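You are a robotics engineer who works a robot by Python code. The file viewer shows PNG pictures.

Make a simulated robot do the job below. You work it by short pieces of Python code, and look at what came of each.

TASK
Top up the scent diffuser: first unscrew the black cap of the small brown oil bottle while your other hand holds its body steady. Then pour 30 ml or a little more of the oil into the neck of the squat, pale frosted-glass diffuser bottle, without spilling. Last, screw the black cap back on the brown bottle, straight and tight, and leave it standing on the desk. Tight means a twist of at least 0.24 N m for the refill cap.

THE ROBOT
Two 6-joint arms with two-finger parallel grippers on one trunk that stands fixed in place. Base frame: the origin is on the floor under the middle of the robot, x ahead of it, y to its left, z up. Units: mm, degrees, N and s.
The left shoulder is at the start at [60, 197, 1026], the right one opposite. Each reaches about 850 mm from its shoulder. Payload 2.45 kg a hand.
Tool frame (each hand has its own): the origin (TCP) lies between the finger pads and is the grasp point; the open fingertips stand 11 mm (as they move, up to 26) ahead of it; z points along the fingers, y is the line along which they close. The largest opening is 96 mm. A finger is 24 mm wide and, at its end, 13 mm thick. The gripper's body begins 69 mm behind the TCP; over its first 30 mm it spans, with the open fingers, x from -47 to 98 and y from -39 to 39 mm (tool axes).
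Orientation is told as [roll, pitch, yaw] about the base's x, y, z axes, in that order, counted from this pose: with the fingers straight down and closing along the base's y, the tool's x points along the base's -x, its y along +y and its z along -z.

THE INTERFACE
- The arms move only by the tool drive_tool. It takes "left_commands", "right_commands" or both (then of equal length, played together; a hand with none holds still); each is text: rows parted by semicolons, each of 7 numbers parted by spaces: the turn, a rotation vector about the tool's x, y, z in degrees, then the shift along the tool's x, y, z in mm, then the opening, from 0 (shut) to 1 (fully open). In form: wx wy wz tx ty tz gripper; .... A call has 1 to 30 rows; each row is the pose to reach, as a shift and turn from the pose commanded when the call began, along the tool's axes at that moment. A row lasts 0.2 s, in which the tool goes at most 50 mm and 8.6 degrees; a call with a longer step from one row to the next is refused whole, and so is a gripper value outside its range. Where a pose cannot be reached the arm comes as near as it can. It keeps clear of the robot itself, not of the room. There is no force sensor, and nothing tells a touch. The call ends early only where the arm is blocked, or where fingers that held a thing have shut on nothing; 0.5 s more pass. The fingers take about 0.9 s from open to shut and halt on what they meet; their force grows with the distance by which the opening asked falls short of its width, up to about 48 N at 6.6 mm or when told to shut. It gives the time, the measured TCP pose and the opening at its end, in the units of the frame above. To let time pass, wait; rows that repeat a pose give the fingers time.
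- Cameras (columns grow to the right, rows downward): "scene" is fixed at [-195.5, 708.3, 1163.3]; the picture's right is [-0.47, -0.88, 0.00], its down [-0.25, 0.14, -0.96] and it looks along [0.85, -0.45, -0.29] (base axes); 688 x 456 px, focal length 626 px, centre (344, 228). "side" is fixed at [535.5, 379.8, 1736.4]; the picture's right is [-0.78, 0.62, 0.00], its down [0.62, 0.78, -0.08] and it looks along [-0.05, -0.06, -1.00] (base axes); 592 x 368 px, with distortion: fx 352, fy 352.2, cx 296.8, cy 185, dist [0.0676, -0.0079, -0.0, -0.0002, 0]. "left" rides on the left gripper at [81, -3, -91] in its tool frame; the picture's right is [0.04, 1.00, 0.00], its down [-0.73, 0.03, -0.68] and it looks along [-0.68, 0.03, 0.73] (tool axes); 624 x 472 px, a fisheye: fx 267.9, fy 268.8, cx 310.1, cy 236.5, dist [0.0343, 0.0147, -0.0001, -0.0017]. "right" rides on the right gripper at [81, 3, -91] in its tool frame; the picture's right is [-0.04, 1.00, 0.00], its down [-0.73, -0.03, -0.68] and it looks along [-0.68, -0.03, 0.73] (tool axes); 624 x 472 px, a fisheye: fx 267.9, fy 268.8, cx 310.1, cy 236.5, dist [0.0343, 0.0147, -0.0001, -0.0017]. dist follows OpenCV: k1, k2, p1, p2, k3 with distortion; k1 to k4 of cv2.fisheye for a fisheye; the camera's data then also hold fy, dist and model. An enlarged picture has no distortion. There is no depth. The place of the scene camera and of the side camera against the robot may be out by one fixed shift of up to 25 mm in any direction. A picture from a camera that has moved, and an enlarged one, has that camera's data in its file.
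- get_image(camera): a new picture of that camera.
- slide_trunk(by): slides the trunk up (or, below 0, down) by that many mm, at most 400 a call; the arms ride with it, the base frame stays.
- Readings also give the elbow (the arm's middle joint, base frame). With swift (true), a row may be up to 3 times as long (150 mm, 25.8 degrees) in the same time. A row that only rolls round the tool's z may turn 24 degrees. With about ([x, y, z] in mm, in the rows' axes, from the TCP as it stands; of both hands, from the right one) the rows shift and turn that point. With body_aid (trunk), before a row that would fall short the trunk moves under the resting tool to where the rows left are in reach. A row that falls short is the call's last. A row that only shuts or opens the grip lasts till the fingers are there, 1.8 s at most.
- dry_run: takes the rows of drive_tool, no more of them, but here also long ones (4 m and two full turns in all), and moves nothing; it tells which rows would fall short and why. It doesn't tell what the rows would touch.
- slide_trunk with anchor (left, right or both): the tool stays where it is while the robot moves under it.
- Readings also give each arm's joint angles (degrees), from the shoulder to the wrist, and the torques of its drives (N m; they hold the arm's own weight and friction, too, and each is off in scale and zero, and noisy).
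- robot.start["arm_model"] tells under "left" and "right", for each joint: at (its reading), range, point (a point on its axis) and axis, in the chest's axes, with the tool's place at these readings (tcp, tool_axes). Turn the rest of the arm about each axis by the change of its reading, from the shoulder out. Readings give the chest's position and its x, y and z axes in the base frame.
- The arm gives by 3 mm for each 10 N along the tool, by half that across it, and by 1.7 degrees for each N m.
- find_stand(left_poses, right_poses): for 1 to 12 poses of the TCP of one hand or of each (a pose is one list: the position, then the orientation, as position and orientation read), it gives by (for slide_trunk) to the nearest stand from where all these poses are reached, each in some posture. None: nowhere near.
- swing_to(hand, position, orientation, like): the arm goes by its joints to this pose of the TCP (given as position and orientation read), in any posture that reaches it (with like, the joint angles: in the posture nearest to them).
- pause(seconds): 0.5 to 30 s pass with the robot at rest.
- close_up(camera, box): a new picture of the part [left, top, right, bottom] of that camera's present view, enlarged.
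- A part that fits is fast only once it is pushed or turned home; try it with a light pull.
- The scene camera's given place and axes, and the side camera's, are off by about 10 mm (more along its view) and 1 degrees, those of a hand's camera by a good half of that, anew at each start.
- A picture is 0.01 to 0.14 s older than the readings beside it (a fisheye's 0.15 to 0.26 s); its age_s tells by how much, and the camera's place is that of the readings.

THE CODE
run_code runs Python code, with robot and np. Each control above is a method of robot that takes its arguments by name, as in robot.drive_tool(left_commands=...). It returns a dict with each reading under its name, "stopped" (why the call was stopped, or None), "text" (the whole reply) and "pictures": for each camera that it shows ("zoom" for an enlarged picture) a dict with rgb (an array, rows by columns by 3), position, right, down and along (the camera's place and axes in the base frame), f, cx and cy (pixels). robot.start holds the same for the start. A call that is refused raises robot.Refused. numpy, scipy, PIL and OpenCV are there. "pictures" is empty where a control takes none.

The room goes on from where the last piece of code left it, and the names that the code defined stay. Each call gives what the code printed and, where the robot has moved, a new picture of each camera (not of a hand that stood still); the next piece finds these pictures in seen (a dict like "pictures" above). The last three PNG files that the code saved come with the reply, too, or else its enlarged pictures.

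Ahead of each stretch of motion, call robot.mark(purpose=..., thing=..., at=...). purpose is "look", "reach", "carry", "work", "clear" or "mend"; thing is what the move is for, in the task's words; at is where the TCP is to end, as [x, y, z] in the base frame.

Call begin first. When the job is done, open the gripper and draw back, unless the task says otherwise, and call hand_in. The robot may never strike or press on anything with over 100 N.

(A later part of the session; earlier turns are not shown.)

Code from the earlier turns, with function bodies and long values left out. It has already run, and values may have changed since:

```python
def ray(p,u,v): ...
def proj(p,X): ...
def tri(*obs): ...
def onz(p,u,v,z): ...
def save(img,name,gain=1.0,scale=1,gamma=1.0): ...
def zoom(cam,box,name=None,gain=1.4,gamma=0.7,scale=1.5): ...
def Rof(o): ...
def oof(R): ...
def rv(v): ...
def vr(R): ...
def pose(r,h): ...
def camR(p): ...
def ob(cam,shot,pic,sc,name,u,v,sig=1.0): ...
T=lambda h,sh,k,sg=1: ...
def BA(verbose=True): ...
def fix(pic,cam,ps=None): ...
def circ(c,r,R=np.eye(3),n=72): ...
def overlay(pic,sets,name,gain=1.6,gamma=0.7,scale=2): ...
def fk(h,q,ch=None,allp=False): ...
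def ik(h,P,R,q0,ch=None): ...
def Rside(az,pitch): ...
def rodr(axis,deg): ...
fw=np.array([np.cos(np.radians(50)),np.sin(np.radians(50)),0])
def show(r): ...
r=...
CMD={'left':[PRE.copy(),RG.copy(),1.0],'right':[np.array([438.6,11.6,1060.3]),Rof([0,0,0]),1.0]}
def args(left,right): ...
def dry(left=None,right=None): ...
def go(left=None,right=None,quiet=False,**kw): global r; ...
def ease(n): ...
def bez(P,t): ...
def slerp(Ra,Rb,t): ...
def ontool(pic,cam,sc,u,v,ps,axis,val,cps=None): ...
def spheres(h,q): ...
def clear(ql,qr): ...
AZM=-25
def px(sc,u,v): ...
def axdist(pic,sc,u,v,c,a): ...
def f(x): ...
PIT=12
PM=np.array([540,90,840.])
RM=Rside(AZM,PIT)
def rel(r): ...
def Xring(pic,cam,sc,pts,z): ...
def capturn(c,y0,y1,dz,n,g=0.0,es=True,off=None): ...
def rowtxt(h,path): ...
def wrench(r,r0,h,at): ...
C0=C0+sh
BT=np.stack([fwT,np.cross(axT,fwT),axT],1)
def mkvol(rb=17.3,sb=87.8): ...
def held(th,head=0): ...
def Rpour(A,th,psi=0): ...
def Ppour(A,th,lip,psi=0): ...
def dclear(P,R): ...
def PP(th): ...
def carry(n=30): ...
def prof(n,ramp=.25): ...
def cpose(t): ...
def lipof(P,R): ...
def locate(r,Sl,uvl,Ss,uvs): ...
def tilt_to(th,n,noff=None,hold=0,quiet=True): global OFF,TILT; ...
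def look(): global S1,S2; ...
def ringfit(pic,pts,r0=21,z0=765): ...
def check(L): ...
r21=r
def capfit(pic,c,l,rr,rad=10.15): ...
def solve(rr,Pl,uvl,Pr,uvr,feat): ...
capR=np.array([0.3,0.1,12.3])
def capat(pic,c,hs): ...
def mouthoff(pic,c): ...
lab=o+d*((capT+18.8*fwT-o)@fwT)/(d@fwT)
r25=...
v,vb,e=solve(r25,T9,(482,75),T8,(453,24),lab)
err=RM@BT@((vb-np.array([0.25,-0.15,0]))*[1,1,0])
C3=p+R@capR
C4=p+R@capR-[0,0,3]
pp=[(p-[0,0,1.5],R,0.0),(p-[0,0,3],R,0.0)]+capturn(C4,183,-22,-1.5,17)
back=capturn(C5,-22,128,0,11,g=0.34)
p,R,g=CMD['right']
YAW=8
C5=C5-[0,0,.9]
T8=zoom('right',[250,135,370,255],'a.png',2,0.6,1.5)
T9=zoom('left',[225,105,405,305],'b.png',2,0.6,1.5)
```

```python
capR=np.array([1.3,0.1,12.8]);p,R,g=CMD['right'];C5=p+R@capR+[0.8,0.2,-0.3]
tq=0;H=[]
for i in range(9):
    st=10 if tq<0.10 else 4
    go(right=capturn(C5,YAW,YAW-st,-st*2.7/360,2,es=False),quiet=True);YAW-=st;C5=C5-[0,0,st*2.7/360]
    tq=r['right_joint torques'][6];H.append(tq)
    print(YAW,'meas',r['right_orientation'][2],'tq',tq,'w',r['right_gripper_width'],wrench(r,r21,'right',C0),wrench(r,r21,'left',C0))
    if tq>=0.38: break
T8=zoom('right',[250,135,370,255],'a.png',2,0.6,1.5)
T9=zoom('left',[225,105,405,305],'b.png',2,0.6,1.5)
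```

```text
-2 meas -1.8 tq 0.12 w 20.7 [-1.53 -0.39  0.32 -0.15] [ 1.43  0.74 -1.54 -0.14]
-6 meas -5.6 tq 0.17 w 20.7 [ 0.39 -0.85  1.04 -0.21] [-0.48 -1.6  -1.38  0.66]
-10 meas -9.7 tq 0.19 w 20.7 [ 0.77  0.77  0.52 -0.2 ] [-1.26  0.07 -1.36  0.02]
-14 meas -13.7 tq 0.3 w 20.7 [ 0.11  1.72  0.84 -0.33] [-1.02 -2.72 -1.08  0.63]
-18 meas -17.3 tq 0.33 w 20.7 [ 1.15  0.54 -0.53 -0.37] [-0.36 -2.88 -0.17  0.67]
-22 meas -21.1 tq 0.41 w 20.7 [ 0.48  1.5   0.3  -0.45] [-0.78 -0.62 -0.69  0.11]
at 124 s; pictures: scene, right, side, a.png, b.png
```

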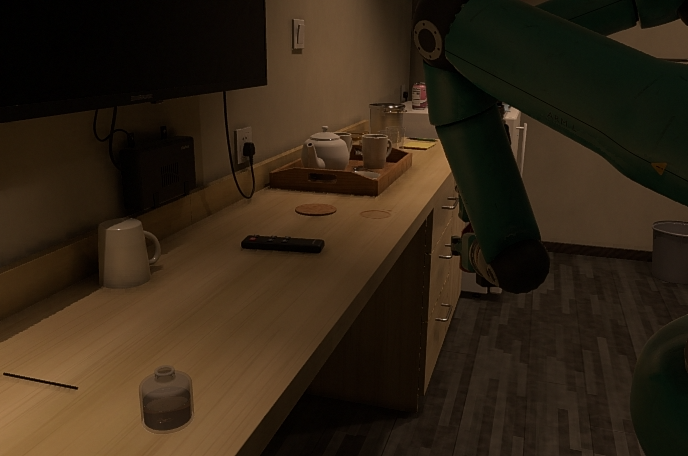

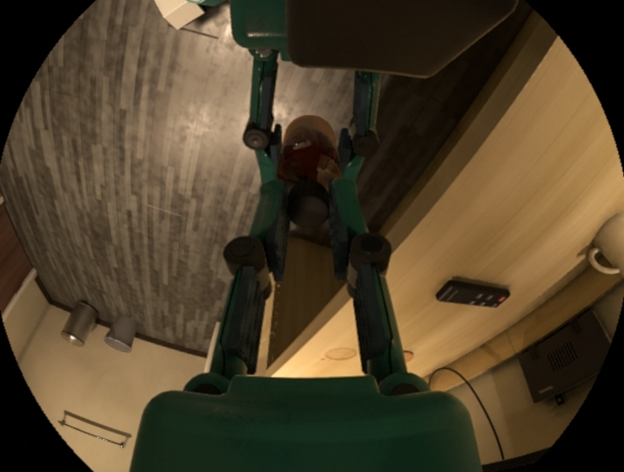

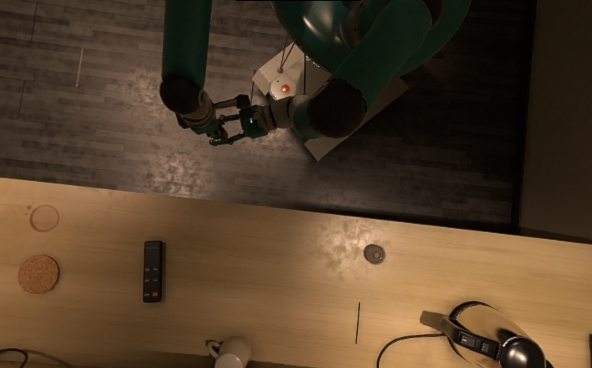

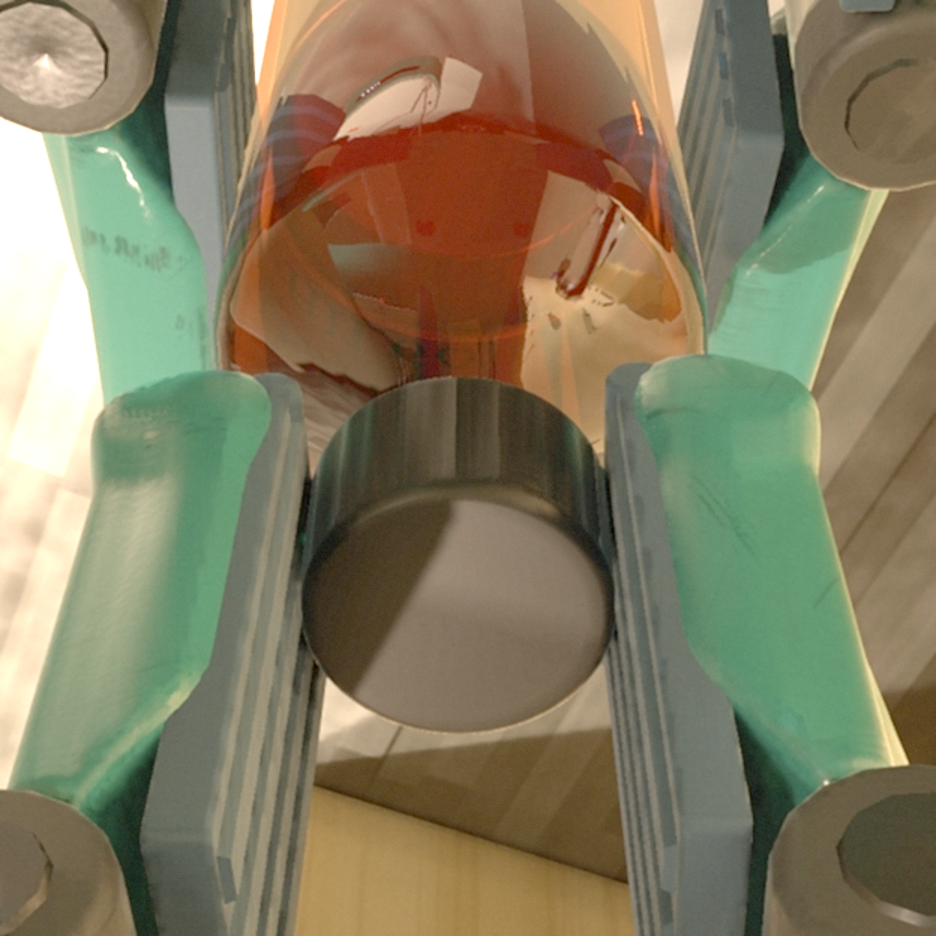

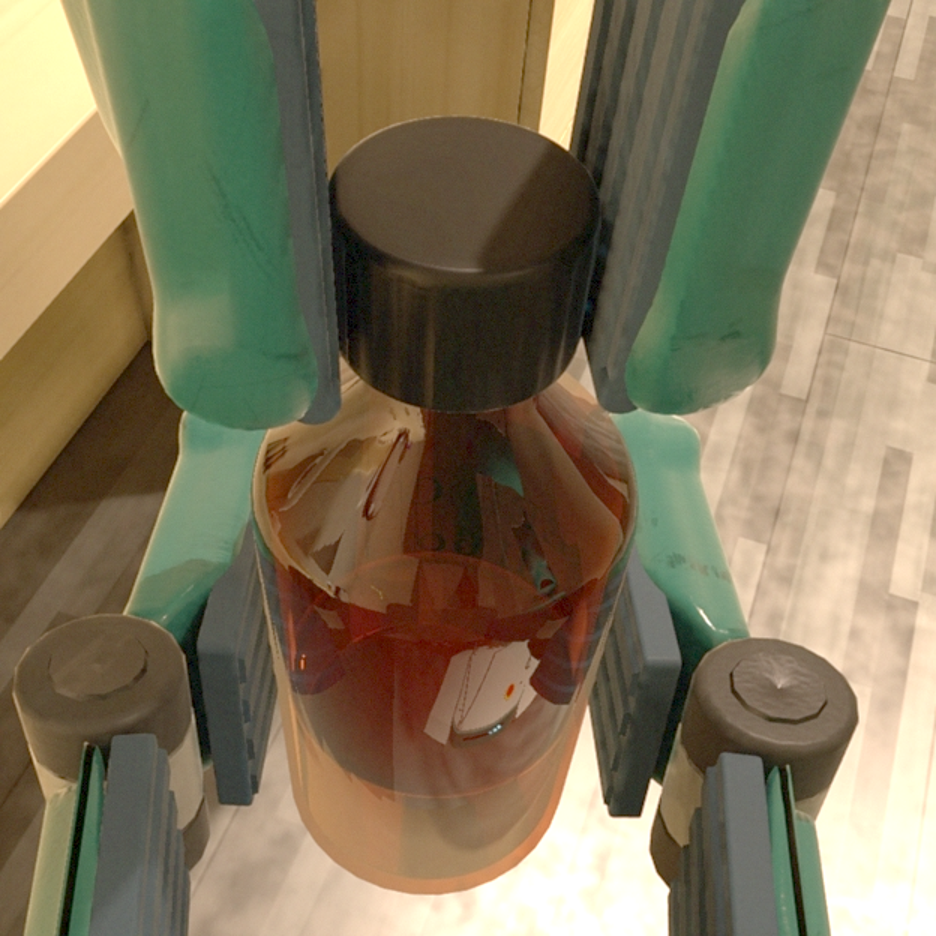

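```python
p,R,g=CMD['right'];PRB=np.array([500,-10,1030.])
robot.mark(purpose='clear',thing='black cap',at=PRB.tolist())
Rr=[(p,R,0.45)]+[(bez([p,p+[0,0,70],PRB],t),R,0.45+0.55*t) for t in ease(7)]
ql=np.array(r['left_joint angles']);qr=np.array(r['right_joint angles']);cc=[]
for x in Rr:
    qr,e=ik('right',x[0],x[1],qr);cc.append(clear(ql,qr))
print(cc);assert min(c[0] for c in cc)>25
go(right=Rr)
RF=Rside(50,PIT);GF=np.array([566.3,595.5,790.6])-fw*2;GA=GF+[0,0,2.5]
L=[(bez([PM,[610,260,845],GA+[0,-20,90],GA],t),Rside(AZM+(50-AZM)*np.sin(t*np.pi/2)**1.4,PIT),0.0) for t in ease(26)]
Q=check(L)
assert Q[:,6].max()<170 and Q[:,7].max()<.2 and Q[:,9].min()>1 and Q[:,8].min()>25
robot.mark(purpose='carry',thing='small brown oil bottle',at=GF.tolist())
go(L);r31=r
T9=zoom('left',[225,105,405,305],'a.png',1.5,0.7,1.5)
T11=zoom('scene',[80,284,200,374],'b.png',2.5,0.7,2)
```

```text
[(70, 1, 3, 3), (71, 1, 3, 11), (76, 1, 3, 31), (86, 1, 3, 58), (106, 1, 3, 90), (133, 1, 3, 123), (157, 1, 3, 150), (168, 1, 3, 161)]
t 126.6 stopped None
left [540.9, 89.9, 839.0] [0.3, 78.0, 155.2] w 35.0 q [6.6, 57.4, 0.0, 132.8, -25.1, -79.5, 156.2] tq [-5.11, -11.23, 0.06, -0.89, -0.74, -1.28, 0.0]
right [499.8, -10.5, 1030.3] [-0.1, 0.2, -22.1] w 95.6 q [-29.9, 38.2, 0.0, 77.6, -17.7, 75.4, 58.3] tq [-3.95, -13.78, -0.25, -5.83, 0.05, -0.15, 0.04]
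chest [1.2, -0.3, 1023.8]
left off [ 0.9 -0.1 -1. ] [-0.06  0.03 -0.09]
right off [-0.2 -0.5  0.3] [-0.02  0.22 -0.1 ]
[  7.1   47.88   0.    95.58 -26.64 -79.31 156.15   0.   163.     3.6    0.     0.18]
[ 37.58  58.43   0.   132.84  14.96 -68.25 161.95   0.   273.    73.     6.11   4.08]
t 132.2 stopped None
left [565.4, 593.0, 791.7] [1.1, 77.9, -129.2] w 35.0 q [37.6, 58.4, 0.0, 95.7, 14.1, -68.1, 161.3] tq [-5.49, -14.29, 0.15, -5.24, -0.52, -1.23, -0.09]
right [499.4, -10.7, 1030.7] [-0.2, 0.2, -22.2] w 95.6 q [-29.9, 38.2, 0.0, 77.6, -17.7, 75.5, 58.3] tq [-4.44, -14.19, -0.42, -5.66, 0.09, -0.13, -0.04]
chest [1.2, -0.2, 1023.8]
left off [ 0.39 -0.97 -1.4 ] [-0.22 -0.11 -0.28]
right off [-0.6 -0.7  0.7] [-0.11  0.26 -0.2 ]
at 132 s; pictures: scene, right, left, side, a.png, b.png
```

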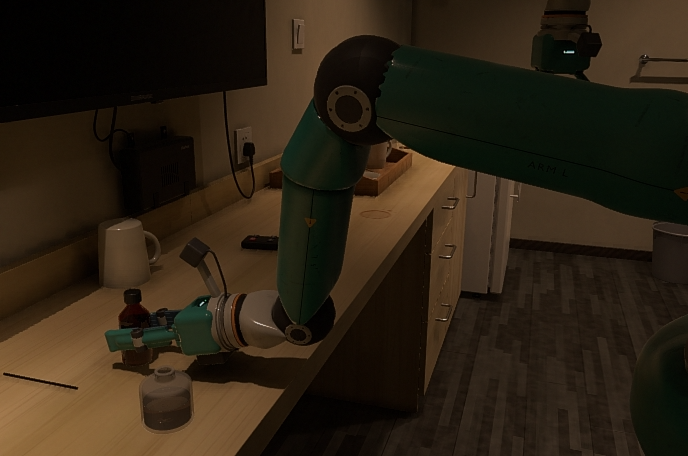

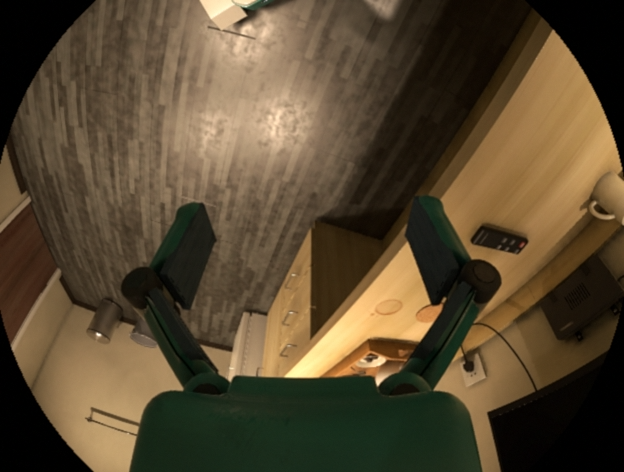

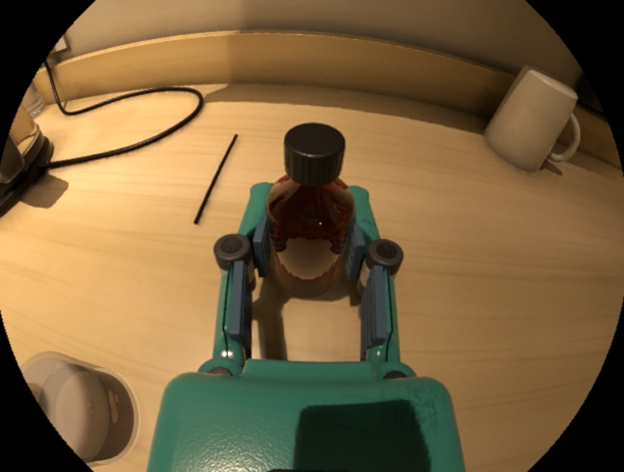

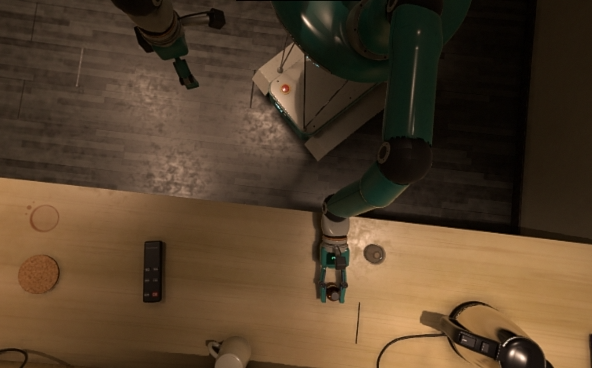

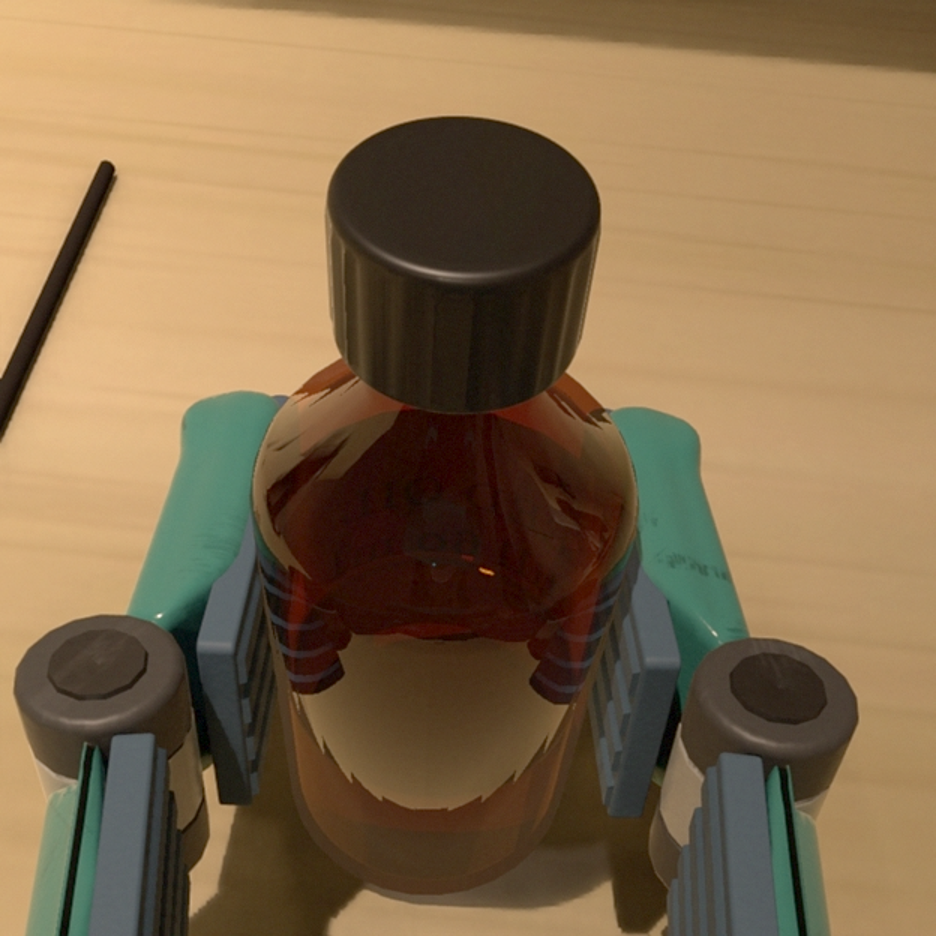

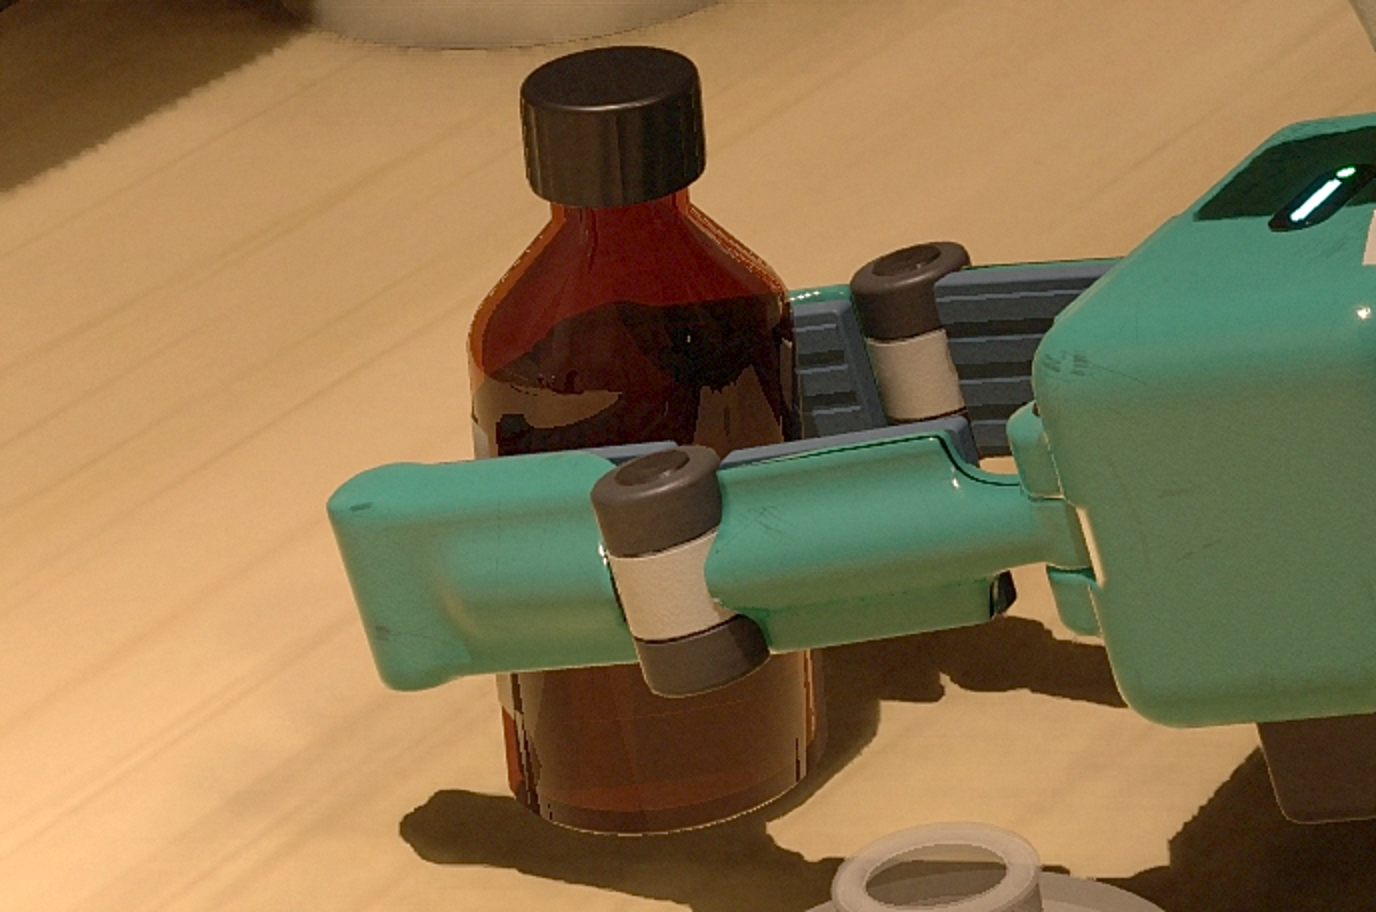

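```python
go([(GA-[0,0,1.4],RF,0.0),(GF,RF,0.0)],quiet=True)
PE=GF-fw*135+[0,0,95]
robot.mark(purpose='clear',thing='small brown oil bottle',at=PE.tolist())
L=[(GF,RF,0.66)]+[(bez([GF,GF-fw*55+[0,0,8],GF-fw*105+[0,0,50],PE],t),RF,0.66+0.34*np.clip((t-.5)*2,0,1)) for t in ease(9)]
Q=check(L);assert Q[:,7].max()<.2 and Q[:,9].min()>0
go(L)
F1=zoom('scene',[80,284,200,374],'a.png',2.5,0.7,2)
F2=zoom('scene',[30,280,290,455],'b.png',2.2,0.7,2)
F3=zoom('side',[290,215,440,315],'c.png',1.3,0.7,2)
```

```text
[ 28.64  40.09   0.    95.3   14.31 -86.19 161.02   0.   273.     1.1    0.     0.31]
[ 37.66  58.82   0.   131.99  22.33 -68.36 164.27   0.   273.    87.9    0.     6.35]
t 135.8 stopped None
left [478.6, 490.5, 885.8] [0.7, 77.8, -129.5] w 96.3 q [28.6, 39.6, 0.0, 132.2, 22.2, -85.7, 164.3] tq [-4.17, -10.4, 0.2, -2.66, -0.51, -1.21, -0.01]
right [499.6, -10.3, 1029.1] [-0.2, 0.2, -22.2] w 95.6 q [-29.9, 38.2, 0.0, 77.6, -17.7, 75.6, 58.3] tq [-3.8, -14.72, -0.21, -5.61, 0.09, -0.26, 0.0]
chest [1.0, -0.3, 1023.8]
left off [ 0.36 -0.05  0.2 ] [-0.25  0.02 -0.18]
right off [-0.4 -0.3 -0.9] [-0.11  0.26 -0.2 ]
at 136 s; pictures: scene, left, side, a.png, b.png, c.png
```

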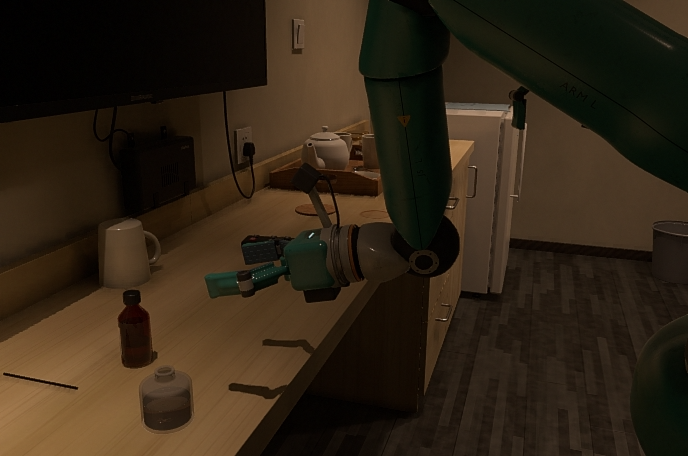

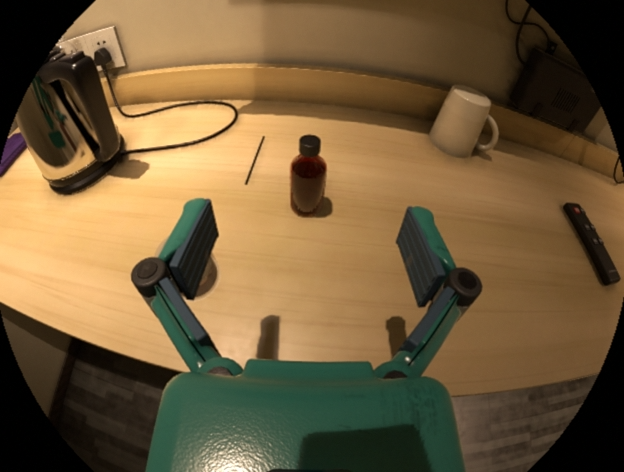

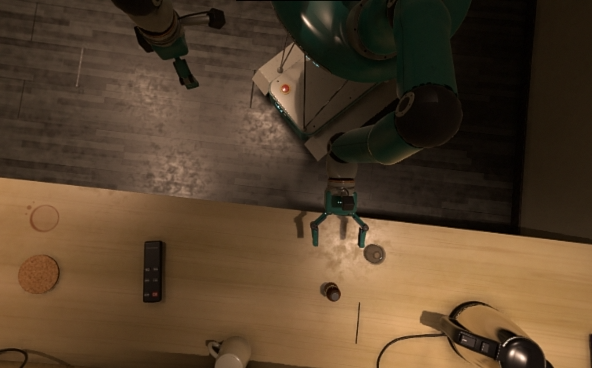

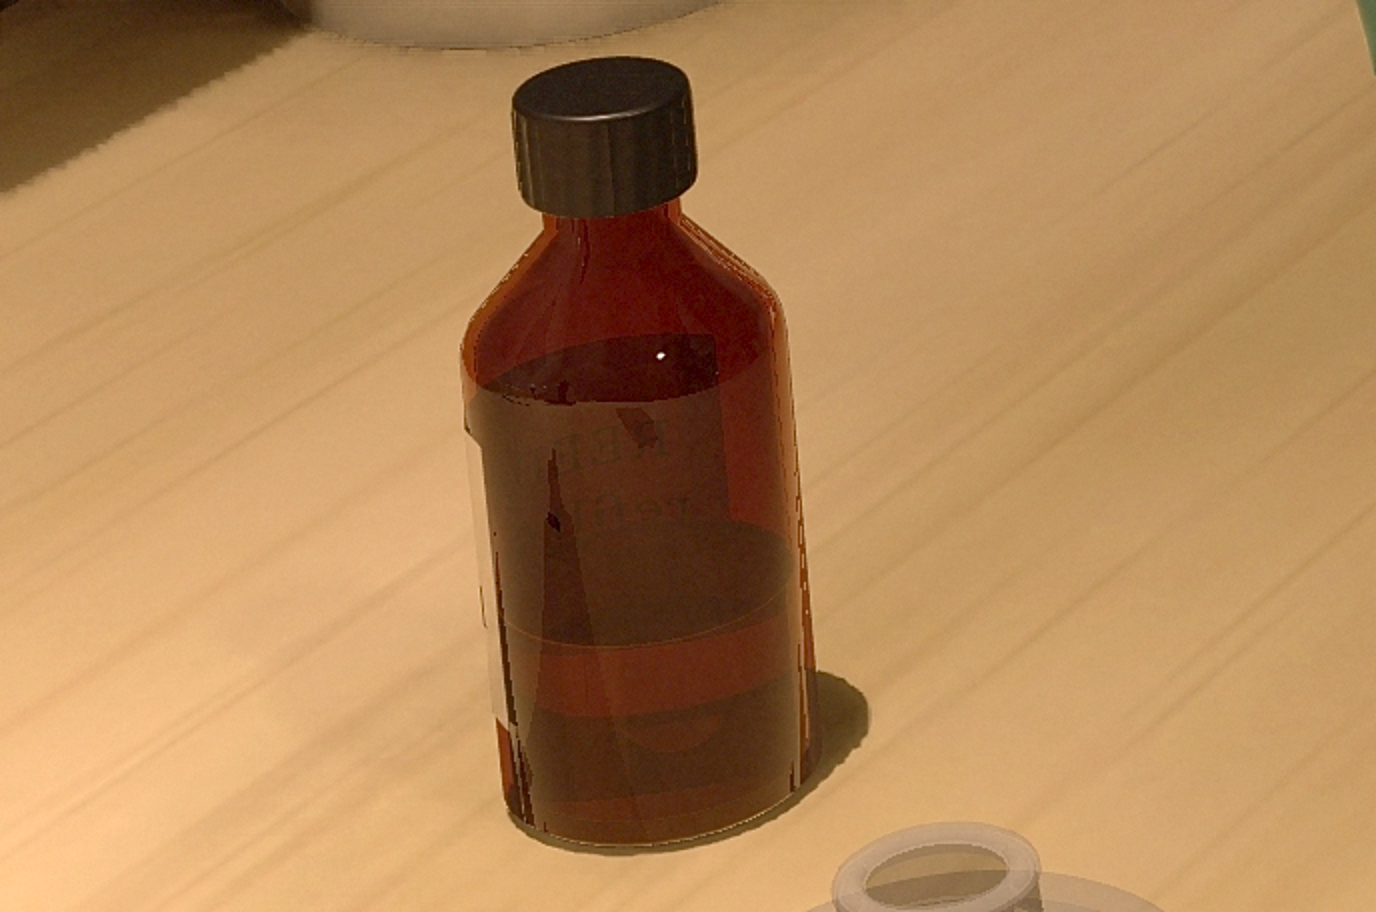

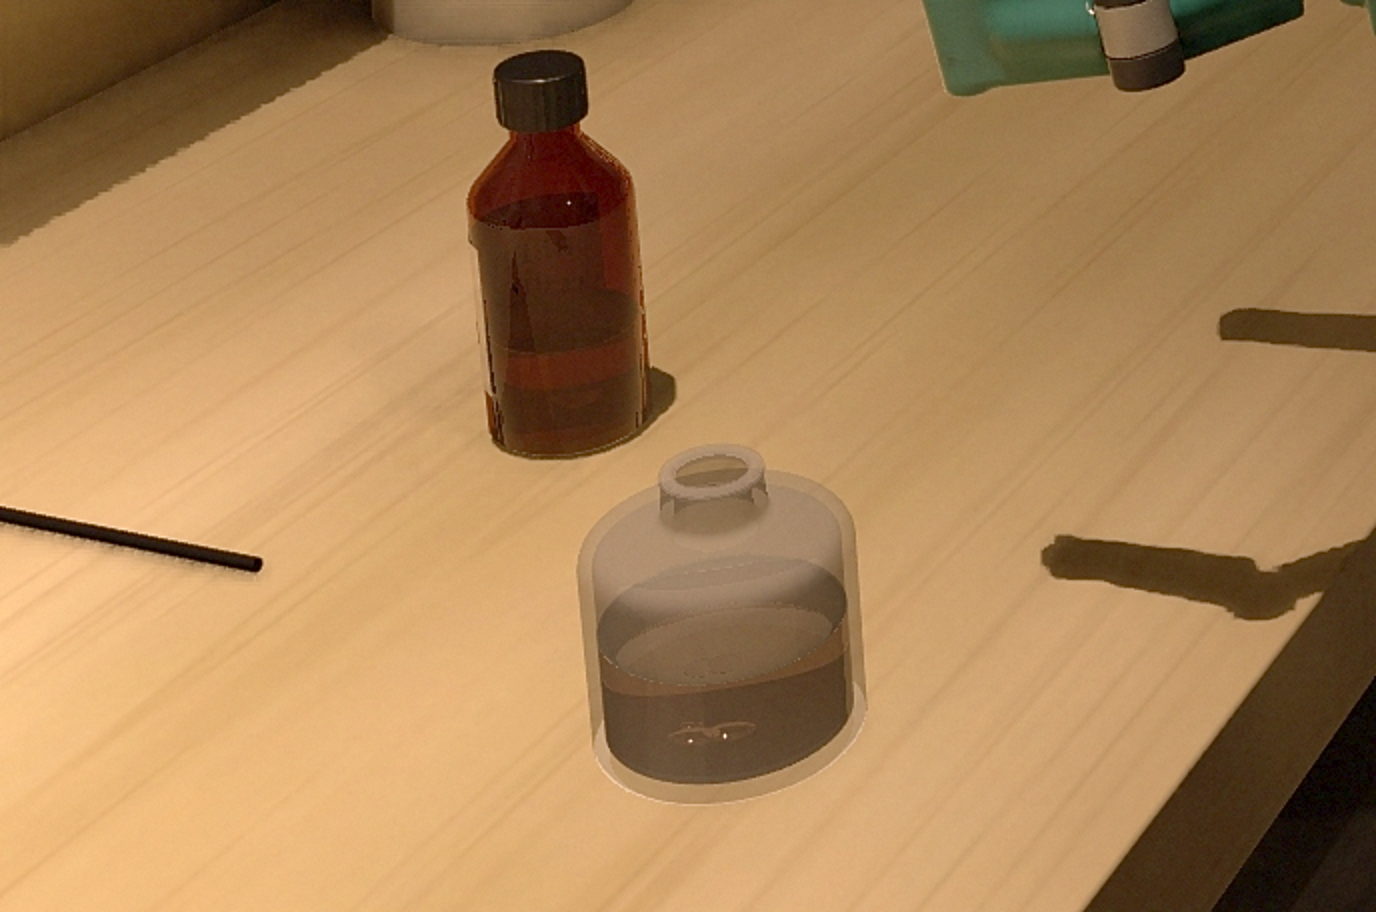

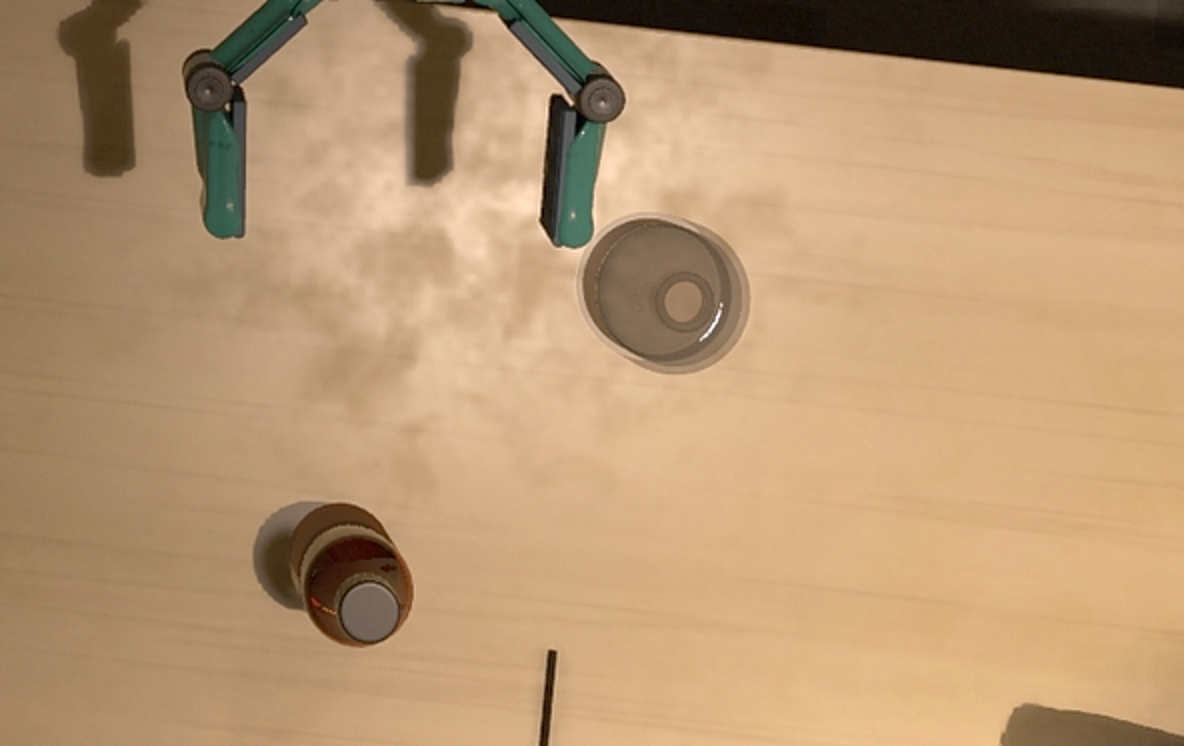

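Request:
hand_in()

```text
Handed in.
```

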